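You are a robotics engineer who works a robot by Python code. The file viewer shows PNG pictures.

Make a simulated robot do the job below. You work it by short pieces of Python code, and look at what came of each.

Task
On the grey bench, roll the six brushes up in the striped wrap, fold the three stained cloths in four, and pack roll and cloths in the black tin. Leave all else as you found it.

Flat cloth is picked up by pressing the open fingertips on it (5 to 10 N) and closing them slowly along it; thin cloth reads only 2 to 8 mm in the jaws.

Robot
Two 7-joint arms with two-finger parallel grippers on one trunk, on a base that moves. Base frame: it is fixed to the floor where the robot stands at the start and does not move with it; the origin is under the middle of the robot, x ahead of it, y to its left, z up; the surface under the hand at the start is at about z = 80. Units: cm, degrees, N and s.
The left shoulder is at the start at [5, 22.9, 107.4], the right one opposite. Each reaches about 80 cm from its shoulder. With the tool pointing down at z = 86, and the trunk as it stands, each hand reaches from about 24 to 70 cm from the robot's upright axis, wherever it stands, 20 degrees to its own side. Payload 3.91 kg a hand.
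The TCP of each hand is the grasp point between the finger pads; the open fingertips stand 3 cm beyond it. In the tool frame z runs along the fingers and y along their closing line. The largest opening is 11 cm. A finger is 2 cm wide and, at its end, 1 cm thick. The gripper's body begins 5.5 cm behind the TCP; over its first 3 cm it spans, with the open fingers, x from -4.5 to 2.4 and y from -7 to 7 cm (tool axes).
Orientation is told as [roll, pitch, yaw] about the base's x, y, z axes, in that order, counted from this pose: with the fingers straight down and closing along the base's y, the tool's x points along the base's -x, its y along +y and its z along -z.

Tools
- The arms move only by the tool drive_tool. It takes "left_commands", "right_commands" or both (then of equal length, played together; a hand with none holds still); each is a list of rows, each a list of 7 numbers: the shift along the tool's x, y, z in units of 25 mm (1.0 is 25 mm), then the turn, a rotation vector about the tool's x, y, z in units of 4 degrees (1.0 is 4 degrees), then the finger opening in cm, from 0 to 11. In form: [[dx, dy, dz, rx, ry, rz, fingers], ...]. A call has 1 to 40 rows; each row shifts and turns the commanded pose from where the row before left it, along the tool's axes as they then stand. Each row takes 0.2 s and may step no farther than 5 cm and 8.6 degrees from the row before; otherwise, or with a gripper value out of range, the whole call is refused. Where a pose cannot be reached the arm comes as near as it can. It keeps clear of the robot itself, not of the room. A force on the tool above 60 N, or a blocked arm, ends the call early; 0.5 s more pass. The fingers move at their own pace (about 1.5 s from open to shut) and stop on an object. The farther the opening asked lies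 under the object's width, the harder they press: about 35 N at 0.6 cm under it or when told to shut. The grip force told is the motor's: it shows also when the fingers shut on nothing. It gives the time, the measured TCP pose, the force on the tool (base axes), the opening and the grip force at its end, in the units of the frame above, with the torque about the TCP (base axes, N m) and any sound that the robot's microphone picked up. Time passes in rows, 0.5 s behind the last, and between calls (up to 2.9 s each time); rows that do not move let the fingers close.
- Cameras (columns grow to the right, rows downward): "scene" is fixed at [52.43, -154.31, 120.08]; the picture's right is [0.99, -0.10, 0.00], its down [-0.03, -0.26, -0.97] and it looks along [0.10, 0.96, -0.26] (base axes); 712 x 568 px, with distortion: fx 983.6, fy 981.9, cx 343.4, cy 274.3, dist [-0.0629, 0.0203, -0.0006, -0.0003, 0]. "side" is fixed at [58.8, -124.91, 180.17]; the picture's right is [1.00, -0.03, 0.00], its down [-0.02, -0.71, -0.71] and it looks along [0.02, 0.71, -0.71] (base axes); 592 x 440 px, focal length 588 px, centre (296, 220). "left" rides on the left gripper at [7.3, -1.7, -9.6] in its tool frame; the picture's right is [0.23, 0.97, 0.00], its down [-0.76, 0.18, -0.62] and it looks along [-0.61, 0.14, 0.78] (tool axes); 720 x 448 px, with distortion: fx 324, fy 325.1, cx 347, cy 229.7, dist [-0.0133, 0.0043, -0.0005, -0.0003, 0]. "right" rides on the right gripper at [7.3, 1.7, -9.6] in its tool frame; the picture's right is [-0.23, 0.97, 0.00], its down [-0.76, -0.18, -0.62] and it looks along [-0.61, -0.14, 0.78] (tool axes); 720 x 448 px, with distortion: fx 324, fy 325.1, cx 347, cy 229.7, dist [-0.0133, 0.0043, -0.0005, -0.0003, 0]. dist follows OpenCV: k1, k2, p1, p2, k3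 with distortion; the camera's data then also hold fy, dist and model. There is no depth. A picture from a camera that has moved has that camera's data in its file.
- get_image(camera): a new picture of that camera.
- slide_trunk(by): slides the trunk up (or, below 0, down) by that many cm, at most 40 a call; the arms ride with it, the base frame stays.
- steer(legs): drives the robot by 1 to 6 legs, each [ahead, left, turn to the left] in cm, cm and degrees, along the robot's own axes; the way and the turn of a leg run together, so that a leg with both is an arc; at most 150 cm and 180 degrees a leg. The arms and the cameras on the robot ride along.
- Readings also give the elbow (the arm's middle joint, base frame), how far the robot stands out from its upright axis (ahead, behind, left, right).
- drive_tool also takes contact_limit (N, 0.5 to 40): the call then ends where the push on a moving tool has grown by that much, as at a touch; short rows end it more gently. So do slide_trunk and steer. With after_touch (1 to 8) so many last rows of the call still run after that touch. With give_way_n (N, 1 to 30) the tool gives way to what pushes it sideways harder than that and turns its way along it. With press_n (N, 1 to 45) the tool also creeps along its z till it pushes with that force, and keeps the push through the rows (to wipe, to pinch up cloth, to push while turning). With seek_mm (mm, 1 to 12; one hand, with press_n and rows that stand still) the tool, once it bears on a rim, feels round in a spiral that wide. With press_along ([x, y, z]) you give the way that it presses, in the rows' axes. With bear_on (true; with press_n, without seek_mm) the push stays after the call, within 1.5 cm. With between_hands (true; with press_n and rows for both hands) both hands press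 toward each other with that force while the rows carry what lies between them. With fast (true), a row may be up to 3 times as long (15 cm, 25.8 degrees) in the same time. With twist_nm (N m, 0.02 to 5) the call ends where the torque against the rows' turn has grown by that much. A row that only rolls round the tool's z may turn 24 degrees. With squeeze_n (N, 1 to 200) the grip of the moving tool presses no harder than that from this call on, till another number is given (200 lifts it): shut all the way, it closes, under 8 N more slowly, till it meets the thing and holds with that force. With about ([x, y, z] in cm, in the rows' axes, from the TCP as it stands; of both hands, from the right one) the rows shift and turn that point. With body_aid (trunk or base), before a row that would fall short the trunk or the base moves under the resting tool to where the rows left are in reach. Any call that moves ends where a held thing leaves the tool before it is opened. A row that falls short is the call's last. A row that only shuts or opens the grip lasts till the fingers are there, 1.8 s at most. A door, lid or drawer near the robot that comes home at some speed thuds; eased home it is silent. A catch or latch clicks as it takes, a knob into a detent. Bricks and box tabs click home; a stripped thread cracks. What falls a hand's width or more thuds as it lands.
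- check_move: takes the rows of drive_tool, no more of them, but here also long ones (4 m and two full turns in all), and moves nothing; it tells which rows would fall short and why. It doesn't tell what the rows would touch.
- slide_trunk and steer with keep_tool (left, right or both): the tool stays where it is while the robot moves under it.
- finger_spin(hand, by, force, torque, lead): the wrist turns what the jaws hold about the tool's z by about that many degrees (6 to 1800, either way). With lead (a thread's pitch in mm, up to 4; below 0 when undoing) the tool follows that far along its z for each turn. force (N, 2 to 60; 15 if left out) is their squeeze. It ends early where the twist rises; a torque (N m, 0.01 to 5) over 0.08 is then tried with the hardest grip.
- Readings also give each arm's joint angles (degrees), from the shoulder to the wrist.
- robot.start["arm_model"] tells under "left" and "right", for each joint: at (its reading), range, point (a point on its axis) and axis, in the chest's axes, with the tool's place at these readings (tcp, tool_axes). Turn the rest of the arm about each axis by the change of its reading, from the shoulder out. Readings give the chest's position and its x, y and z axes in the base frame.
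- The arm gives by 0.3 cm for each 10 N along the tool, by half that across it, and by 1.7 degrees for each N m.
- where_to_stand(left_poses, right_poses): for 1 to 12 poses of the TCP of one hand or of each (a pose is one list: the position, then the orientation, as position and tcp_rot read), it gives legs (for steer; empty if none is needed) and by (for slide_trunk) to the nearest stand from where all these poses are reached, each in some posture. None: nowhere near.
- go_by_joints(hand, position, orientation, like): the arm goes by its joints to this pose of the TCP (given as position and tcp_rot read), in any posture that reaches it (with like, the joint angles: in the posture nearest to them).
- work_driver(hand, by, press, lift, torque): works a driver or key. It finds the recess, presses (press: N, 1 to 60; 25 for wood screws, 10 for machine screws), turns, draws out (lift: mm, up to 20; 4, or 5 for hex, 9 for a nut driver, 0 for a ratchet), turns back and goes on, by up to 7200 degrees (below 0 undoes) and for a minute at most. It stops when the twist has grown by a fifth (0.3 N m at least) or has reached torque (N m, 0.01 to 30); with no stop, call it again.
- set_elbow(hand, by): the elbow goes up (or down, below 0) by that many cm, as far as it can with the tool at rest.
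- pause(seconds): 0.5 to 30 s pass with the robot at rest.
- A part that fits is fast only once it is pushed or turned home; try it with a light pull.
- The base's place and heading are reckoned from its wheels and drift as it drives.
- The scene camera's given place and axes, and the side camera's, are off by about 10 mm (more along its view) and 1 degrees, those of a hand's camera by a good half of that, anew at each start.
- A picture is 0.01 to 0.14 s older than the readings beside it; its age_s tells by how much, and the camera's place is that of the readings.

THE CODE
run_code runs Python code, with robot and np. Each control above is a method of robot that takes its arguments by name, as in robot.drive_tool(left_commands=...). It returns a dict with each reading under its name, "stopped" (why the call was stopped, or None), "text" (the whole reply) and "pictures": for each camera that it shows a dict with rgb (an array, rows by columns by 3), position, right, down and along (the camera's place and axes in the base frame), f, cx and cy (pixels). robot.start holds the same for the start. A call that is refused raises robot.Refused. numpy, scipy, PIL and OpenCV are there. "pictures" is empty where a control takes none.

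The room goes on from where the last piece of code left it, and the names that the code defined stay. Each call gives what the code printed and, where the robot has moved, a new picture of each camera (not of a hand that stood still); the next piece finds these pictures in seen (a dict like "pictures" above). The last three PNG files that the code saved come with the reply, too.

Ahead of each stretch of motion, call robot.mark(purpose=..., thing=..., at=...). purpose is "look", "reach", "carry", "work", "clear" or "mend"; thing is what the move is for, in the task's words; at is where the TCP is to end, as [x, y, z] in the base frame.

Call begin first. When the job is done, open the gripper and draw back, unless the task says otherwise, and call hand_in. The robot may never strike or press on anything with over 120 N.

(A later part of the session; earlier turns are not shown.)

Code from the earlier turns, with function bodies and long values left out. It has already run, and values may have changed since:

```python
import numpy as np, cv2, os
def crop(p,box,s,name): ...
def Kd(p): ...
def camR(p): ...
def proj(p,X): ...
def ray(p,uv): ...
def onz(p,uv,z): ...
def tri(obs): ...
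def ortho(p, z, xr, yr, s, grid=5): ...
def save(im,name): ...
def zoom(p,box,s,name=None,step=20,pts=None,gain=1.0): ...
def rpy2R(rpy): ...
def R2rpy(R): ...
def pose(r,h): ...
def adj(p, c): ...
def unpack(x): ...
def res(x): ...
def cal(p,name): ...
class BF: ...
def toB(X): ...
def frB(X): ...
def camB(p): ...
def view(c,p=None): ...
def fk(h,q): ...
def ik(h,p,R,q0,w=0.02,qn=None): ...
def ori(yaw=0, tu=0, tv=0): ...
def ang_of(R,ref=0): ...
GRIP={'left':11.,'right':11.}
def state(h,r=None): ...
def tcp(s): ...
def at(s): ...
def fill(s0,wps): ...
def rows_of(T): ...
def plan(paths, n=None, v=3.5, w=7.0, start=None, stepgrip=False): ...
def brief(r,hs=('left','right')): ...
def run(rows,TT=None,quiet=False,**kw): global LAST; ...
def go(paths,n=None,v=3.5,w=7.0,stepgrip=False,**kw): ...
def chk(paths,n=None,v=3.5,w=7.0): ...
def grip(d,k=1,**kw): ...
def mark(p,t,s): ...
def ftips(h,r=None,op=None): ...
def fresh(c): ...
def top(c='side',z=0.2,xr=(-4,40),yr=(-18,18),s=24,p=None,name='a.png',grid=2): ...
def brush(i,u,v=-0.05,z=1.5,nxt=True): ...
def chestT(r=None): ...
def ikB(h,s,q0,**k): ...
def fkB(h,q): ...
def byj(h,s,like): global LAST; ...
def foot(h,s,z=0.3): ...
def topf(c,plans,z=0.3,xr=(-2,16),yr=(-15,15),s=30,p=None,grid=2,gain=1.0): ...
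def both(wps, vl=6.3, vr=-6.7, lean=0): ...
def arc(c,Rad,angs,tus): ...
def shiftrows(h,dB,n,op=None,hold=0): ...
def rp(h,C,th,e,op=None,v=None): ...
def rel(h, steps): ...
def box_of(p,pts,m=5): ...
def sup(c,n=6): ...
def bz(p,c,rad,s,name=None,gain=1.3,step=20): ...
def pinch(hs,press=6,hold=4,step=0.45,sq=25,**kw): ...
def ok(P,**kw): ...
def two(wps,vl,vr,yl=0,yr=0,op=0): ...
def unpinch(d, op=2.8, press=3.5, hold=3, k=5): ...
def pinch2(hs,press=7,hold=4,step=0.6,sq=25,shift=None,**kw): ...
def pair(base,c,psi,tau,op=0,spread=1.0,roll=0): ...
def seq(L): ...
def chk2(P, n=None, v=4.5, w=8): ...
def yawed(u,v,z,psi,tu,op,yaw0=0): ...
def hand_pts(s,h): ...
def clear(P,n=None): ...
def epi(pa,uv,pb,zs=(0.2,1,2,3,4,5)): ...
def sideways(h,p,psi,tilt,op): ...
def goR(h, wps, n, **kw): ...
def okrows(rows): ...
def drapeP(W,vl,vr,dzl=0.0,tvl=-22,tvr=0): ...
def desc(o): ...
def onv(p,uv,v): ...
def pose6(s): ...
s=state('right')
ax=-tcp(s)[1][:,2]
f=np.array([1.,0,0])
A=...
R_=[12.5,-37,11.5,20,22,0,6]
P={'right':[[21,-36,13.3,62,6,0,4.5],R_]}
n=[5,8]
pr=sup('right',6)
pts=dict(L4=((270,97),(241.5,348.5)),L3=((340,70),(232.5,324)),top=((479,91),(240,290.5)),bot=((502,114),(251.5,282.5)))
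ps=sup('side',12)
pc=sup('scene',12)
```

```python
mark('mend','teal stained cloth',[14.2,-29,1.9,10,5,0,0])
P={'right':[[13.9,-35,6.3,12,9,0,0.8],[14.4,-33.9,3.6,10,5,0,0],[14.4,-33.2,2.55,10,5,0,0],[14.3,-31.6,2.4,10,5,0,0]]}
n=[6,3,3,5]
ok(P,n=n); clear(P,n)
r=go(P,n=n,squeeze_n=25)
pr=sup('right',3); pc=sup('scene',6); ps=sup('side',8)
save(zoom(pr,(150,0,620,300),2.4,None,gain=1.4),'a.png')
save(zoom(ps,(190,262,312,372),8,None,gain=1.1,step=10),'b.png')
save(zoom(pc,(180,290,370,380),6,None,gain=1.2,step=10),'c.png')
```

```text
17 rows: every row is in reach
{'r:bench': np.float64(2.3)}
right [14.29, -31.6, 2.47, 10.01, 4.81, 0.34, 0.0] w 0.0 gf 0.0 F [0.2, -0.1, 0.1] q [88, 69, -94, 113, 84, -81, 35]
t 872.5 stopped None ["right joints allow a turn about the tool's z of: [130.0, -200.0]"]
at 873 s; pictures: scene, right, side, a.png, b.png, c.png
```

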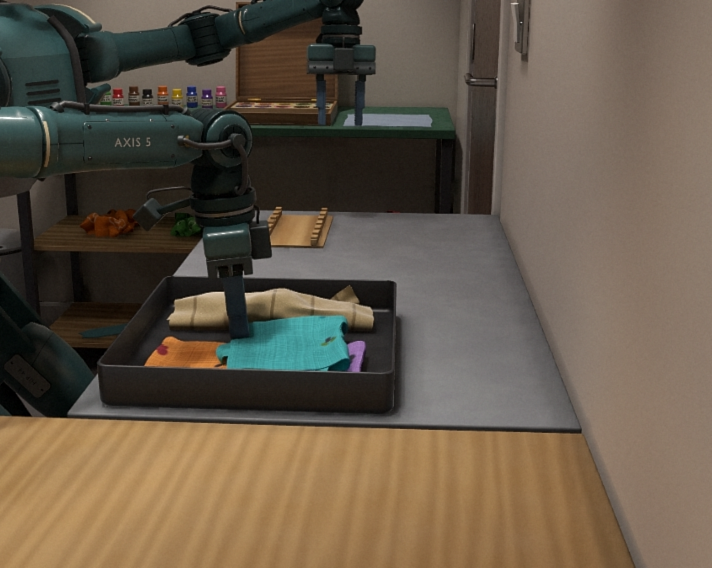

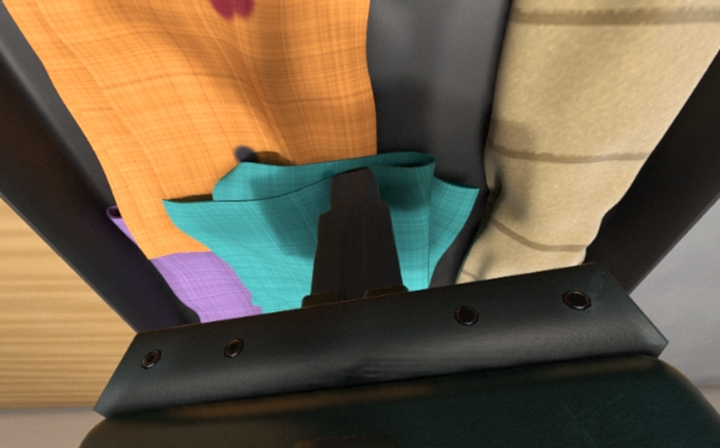

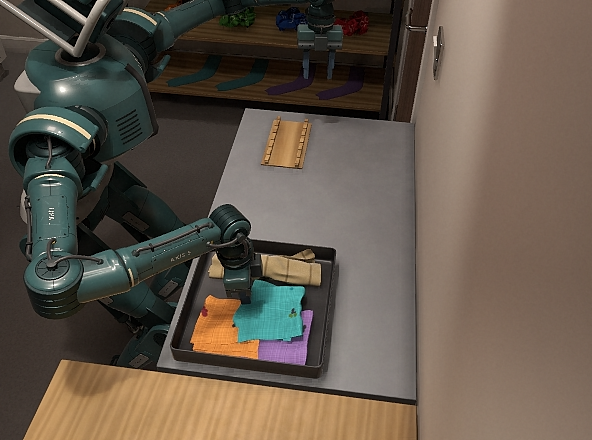

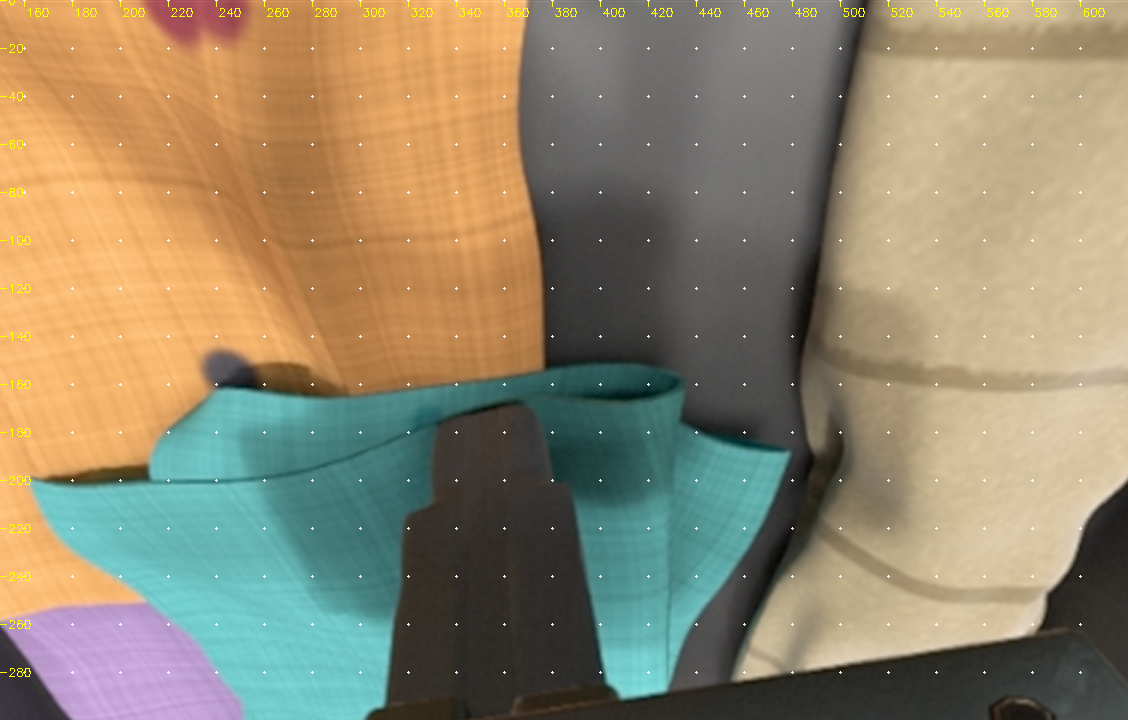

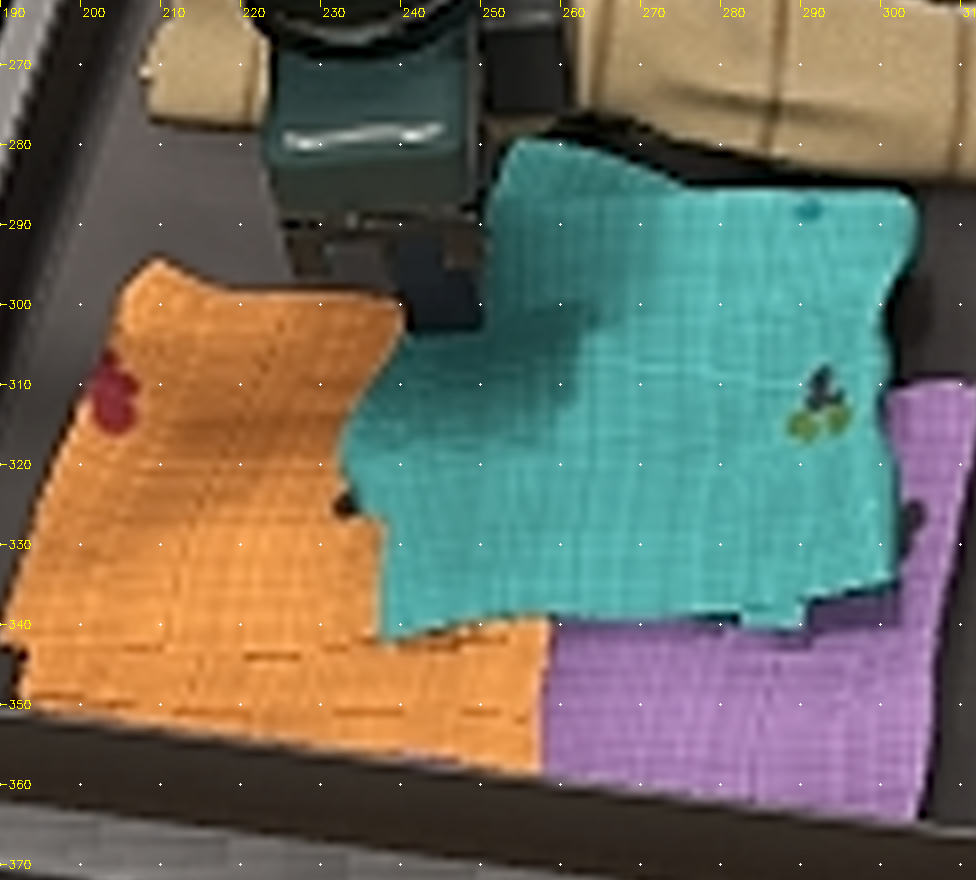

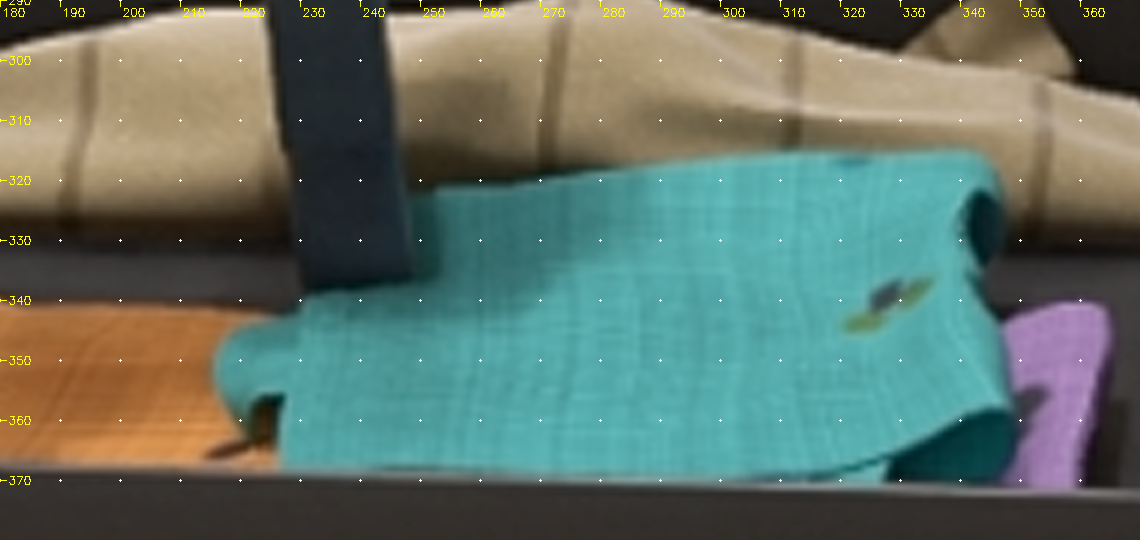

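```python
P={'right':[[14.1,-29.7,2.15,10,5,0,0]]}
r=go(P,n=[7],squeeze_n=25)
pr=sup('right',3); pc=sup('scene',6); ps=sup('side',8)
save(zoom(pr,(110,60,580,330),2.4,None,gain=1.4),'a.png')
save(zoom(ps,(190,262,312,372),8,None,gain=1.1,step=10),'b.png')
save(zoom(pc,(180,290,370,380),6,None,gain=1.2,step=10),'c.png')
```

```text
right [14.09, -29.65, 2.14, 10.11, 4.9, -0.14, 0.0] w 0.0 gf 0.7 F [0.0, -0.2, 0.2] q [87, 67, -94, 115, 82, -82, 39]
t 874.2 stopped None ["right joints allow a turn about the tool's z of: [130.0, -210.0]"]
at 874 s; pictures: scene, right, side, a.png, b.png, c.png
```

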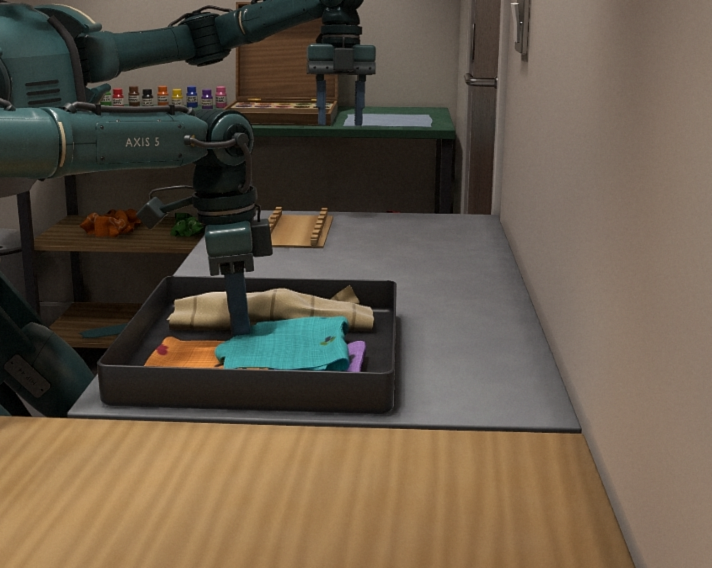

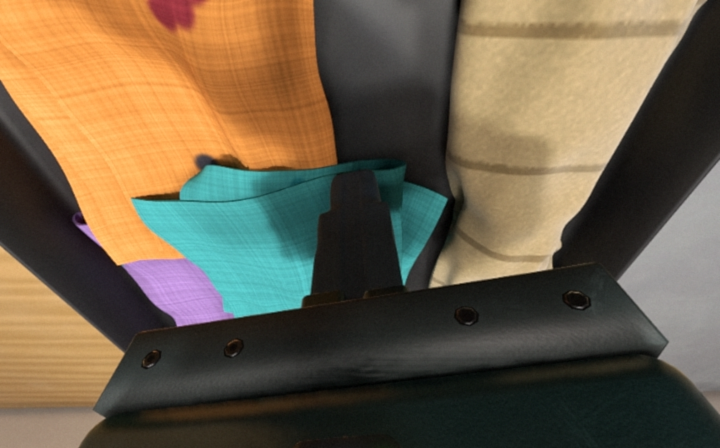

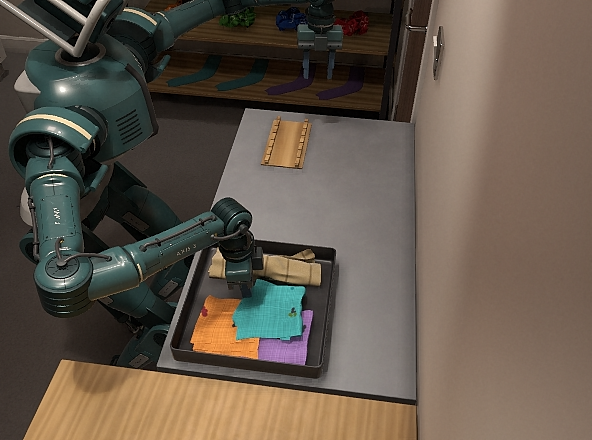

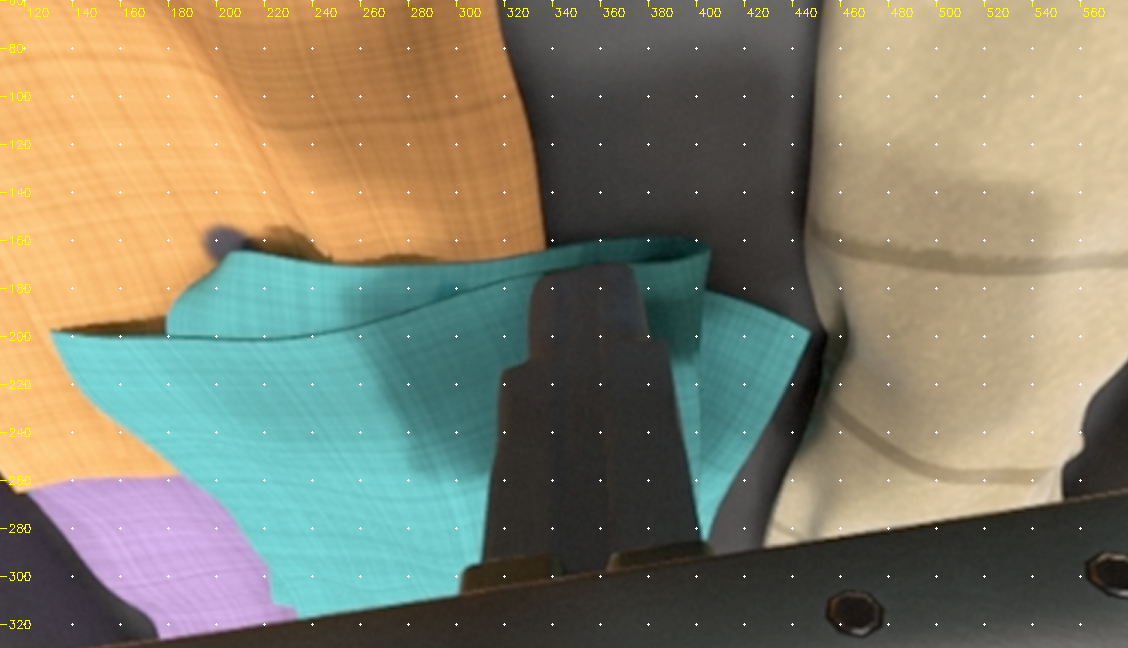

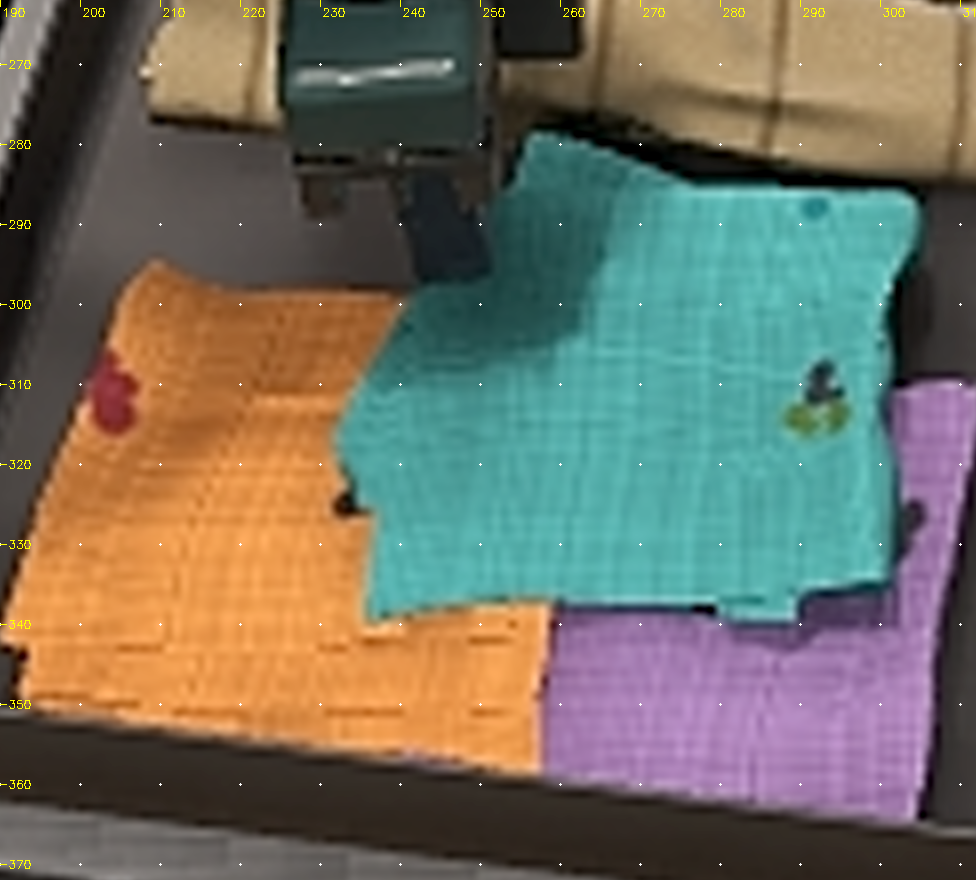

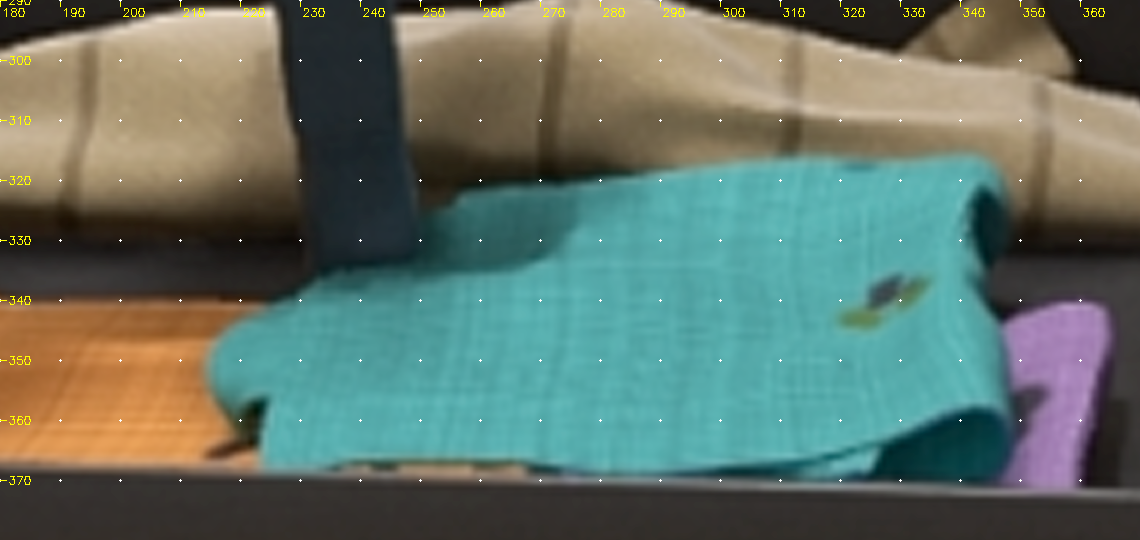

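```python
pts=dict(L4=((131,197),(236,339.5)),L3=((206,164),(231.5,316)),bot=((447,197),(256.5,278.5)))
for k,(a_,b_) in pts.items():
    X,e=tri([(pr,a_),(ps,b_)]); print(k,np.round(X,1),np.round(e,1).ravel())
save(topf('right',[state('right')],z=2.3,xr=(6,30),yr=(-46,-22),s=38,p=pr,gain=1.3),'a.png')
save(zoom(pr,(110,130,290,250),6,None,gain=1.5,step=10),'b.png')
```

```text
L4 [ 14.1 -40.8   1.8] [-1.  -0.9  0.3 -0.2]
L3 [ 12.1 -36.    2.5] [ 0.3  0.3 -0.1  0. ]
bot [ 15.2 -25.1   1.6] [-0.5 -0.4  0.1 -0.2]
at 874 s; pictures: a.png, b.png
```

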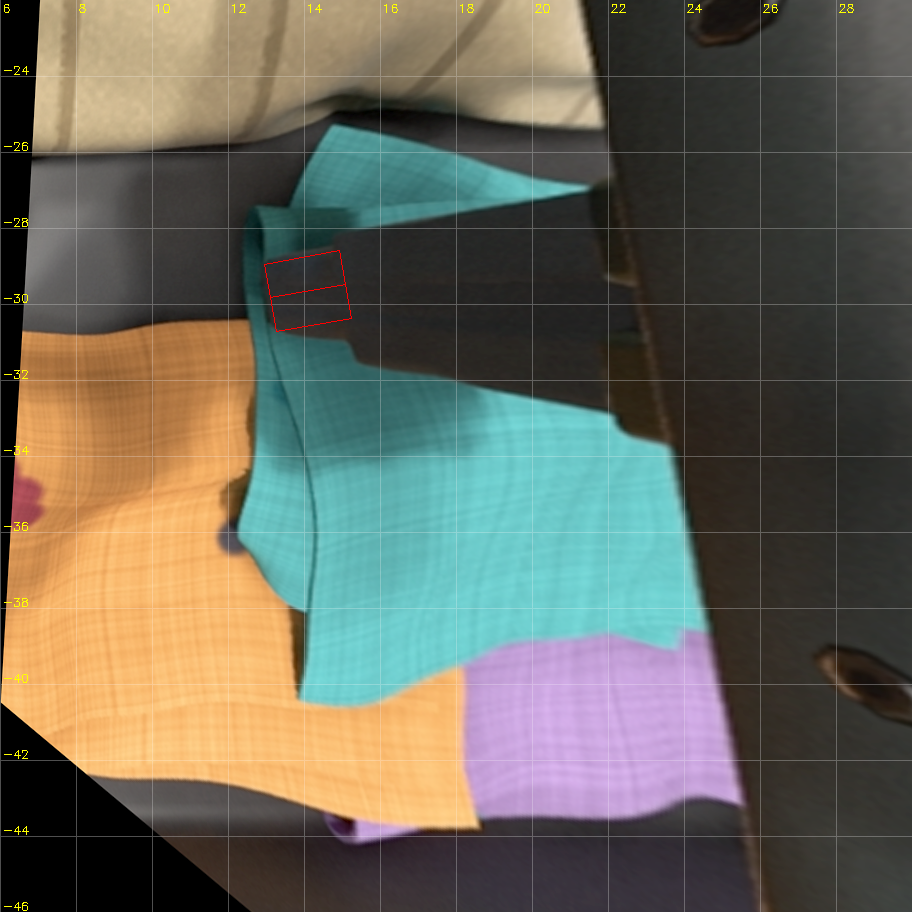

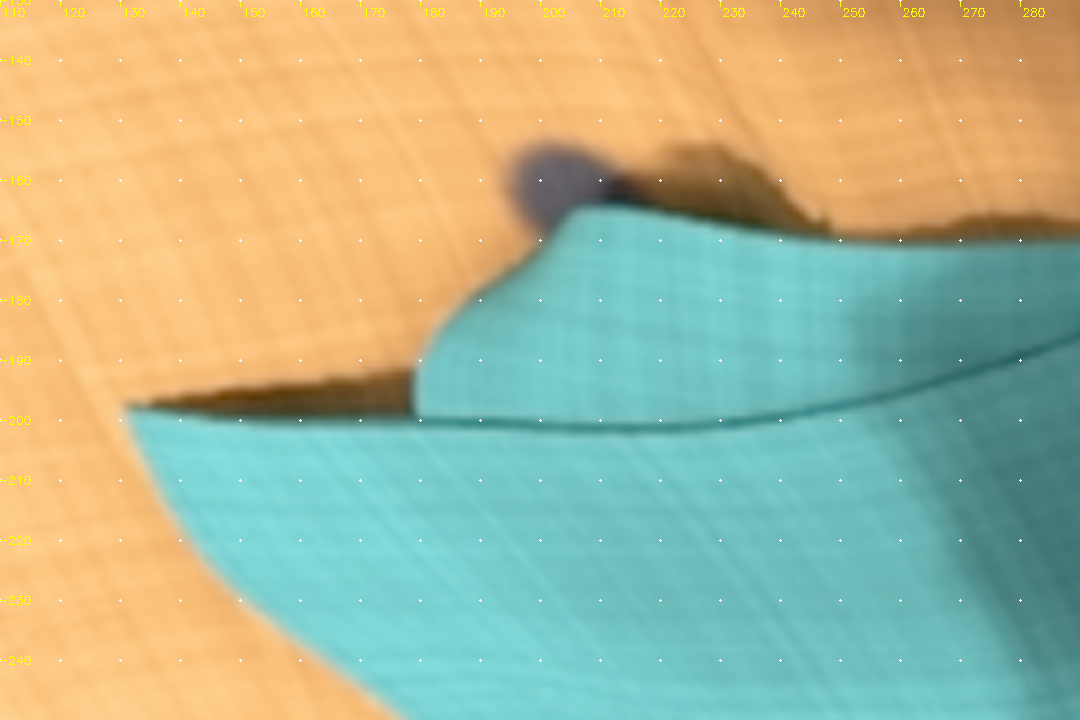

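```python
R_=[6.5,-30,18,5,10,0,8]
P={'right':[[14,-29.6,5.5,10,5,0,0],[11.5,-29.7,12,8,7,0,4],R_]}
n=[3,4,5]
ok(P,n=n); clear(P,n)
mark('clear','black tin',R_)
r=go(P,n=n,squeeze_n=25)
r=robot.pause(seconds=1.5); LAST=r
pr=sup('right',6); pc=sup('scene',8); ps=sup('side',8)
save(np.clip(255*(pr['rgb']/255.)**(1/1.4),0,255).astype(np.uint8),'a.png')
save(bz(ps,np.array([16.5,-31,2.]),20,1100,gain=1.3),'b.png')
save(bz(pc,np.array([16.5,-31,3.]),17,1100,gain=1.4),'c.png')
```

```text
12 rows: every row is in reach
{'r:roll': np.float64(2.5), 'r:bench': np.float64(2.04)}
right [6.43, -30.05, 17.94, 5.26, 10.46, -0.13, 8.0] w 7.99 gf 0.1 F [0.4, -0.0, 0.0] q [106, 78, -81, 131, 101, -100, 49]
t 877.1 stopped None ["right joints allow a turn about the tool's z of: [120.0, -220.0]"]
at 879 s; pictures: scene, right, side, a.png, b.png, c.png
```

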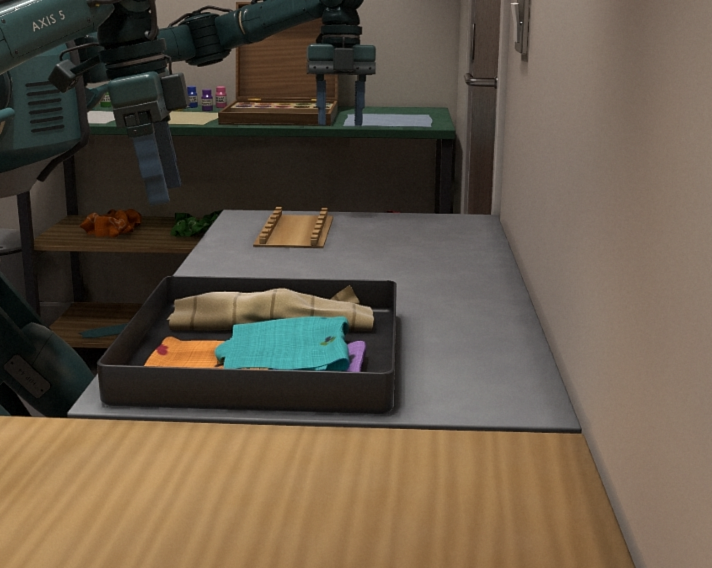

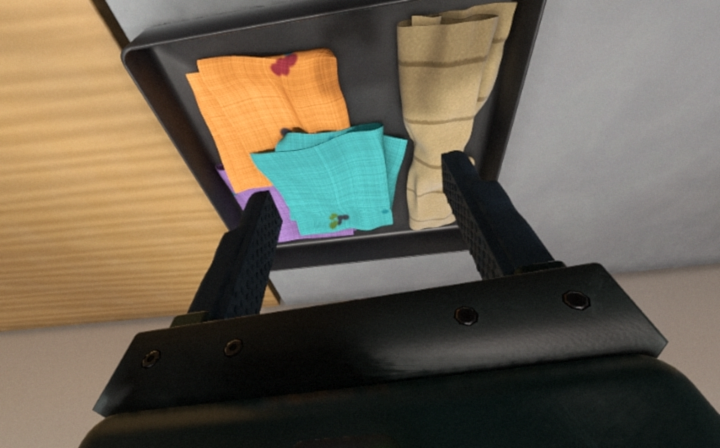

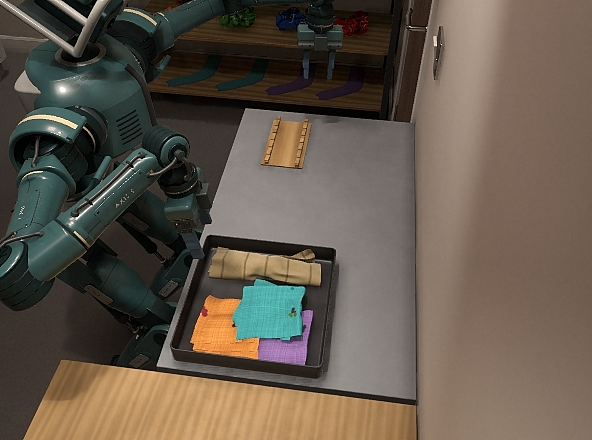

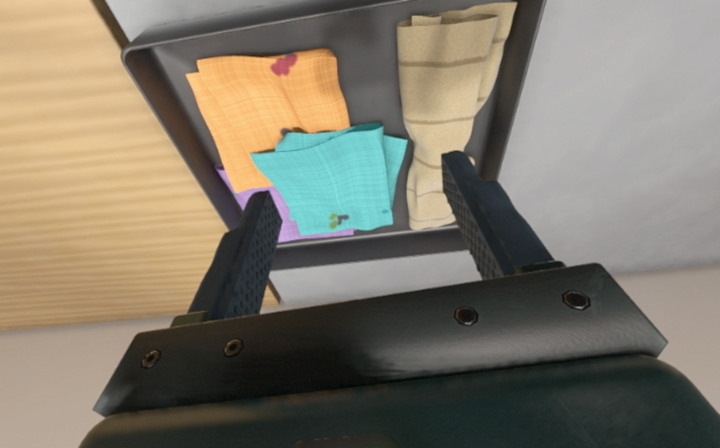

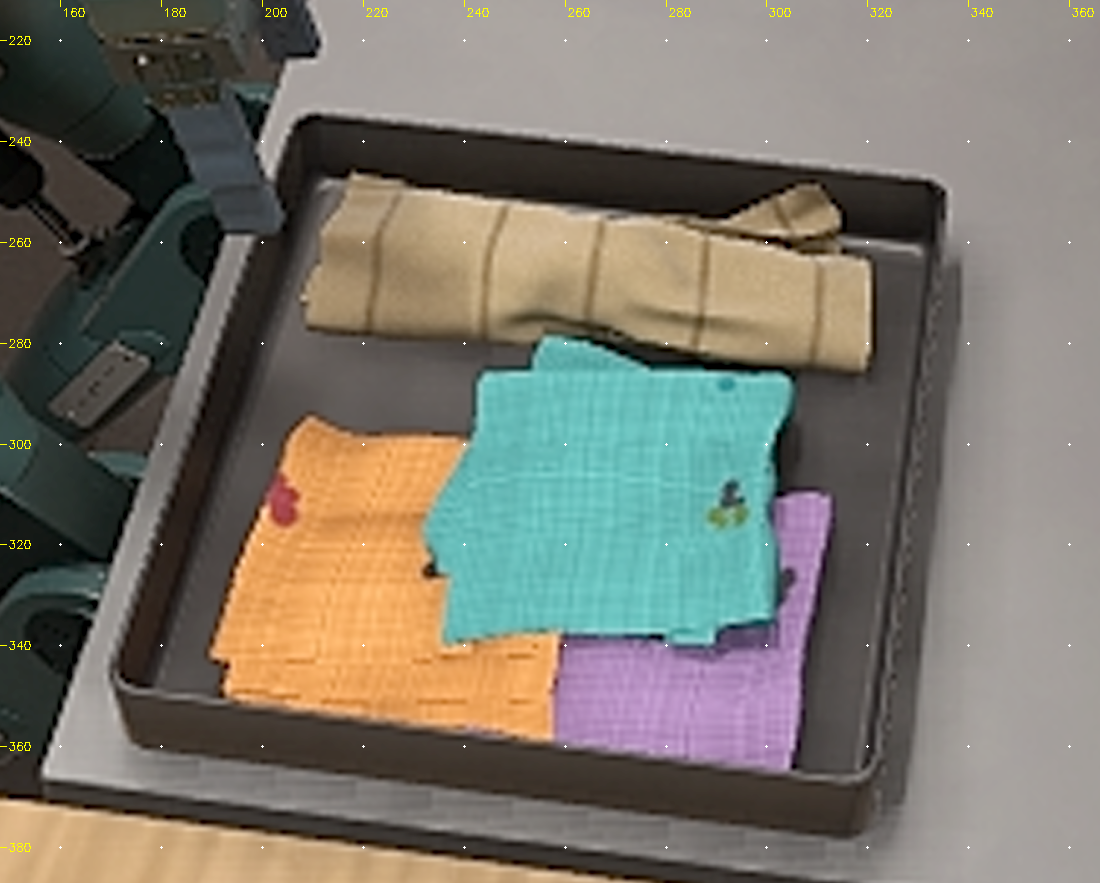

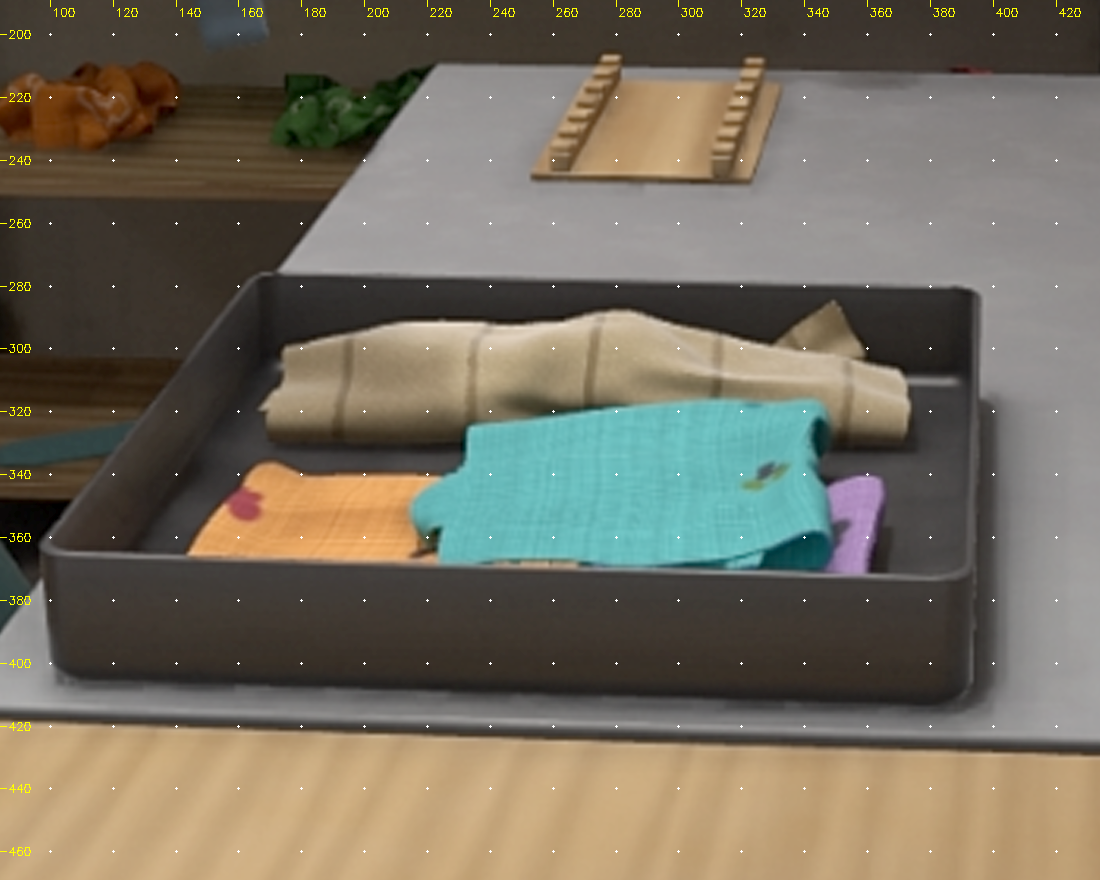

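```python
s0=robot.start['pictures']
a=np.hstack([s0['side']['rgb'],fresh('side')['rgb']]); save(a,'a.png')
b=np.vstack([s0['scene']['rgb'][170:450],fresh('scene')['rgb'][170:450]]); save(b,'b.png')
save(zoom(pr,(380,0,540,130),6,None,gain=1.5,step=0),'c.png')
for h in('left','right'): print(h,np.round(state(h),1),LAST[h+'_grip_width'])
```

```text
left [ 21.1  32.   16.8 -80.1  -0.1  -8.    5. ] 5.02
right [  6.4 -30.   17.9   5.3  10.3  -0.    8. ] 7.99
at 879 s; pictures: a.png, b.png, c.png
```

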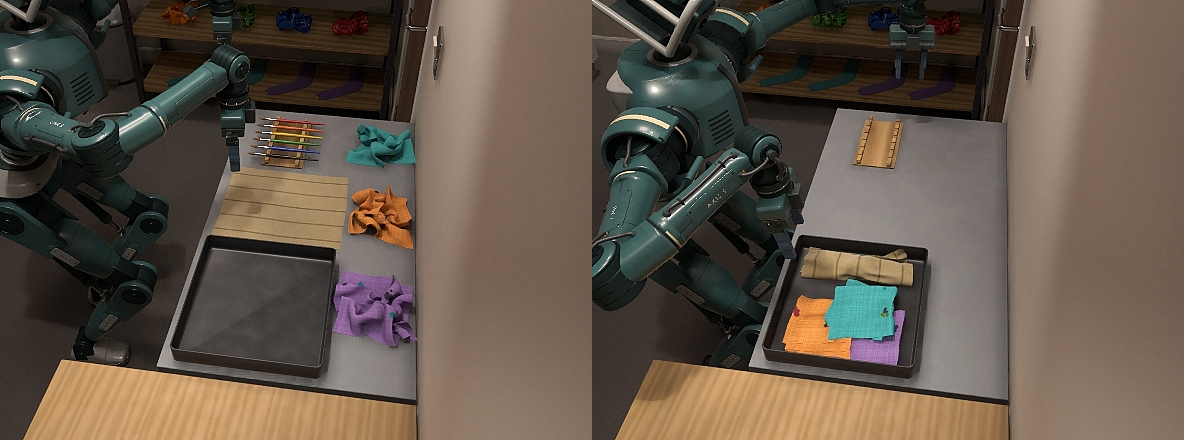

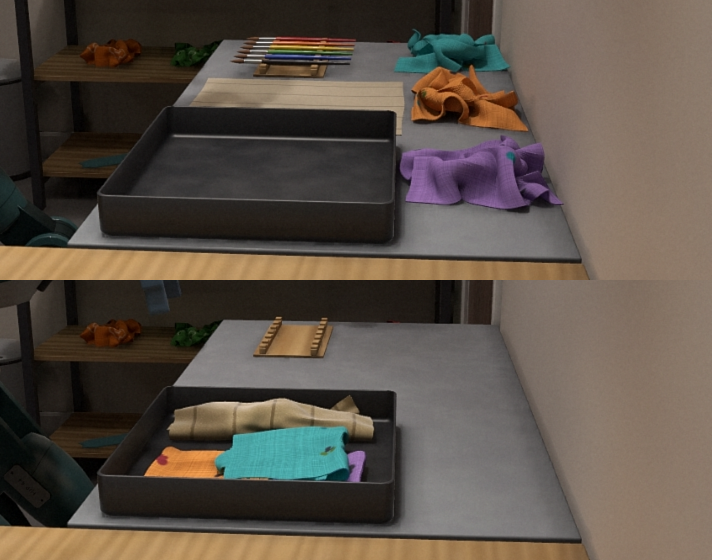

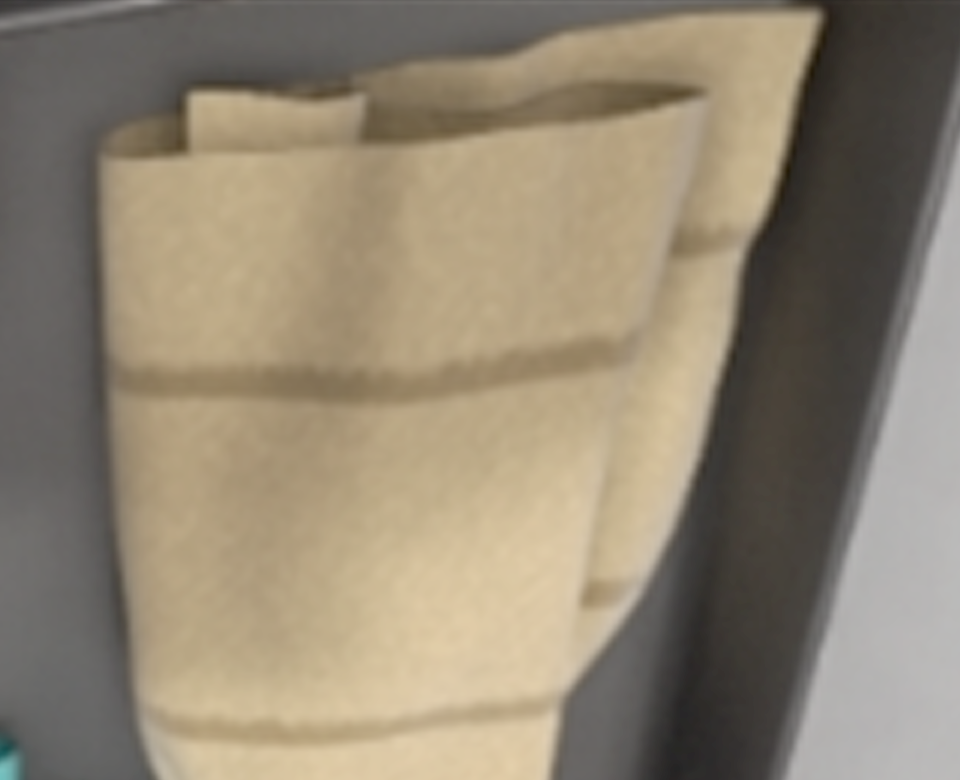

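Request:
hand_in()

```text
Handed in.
```

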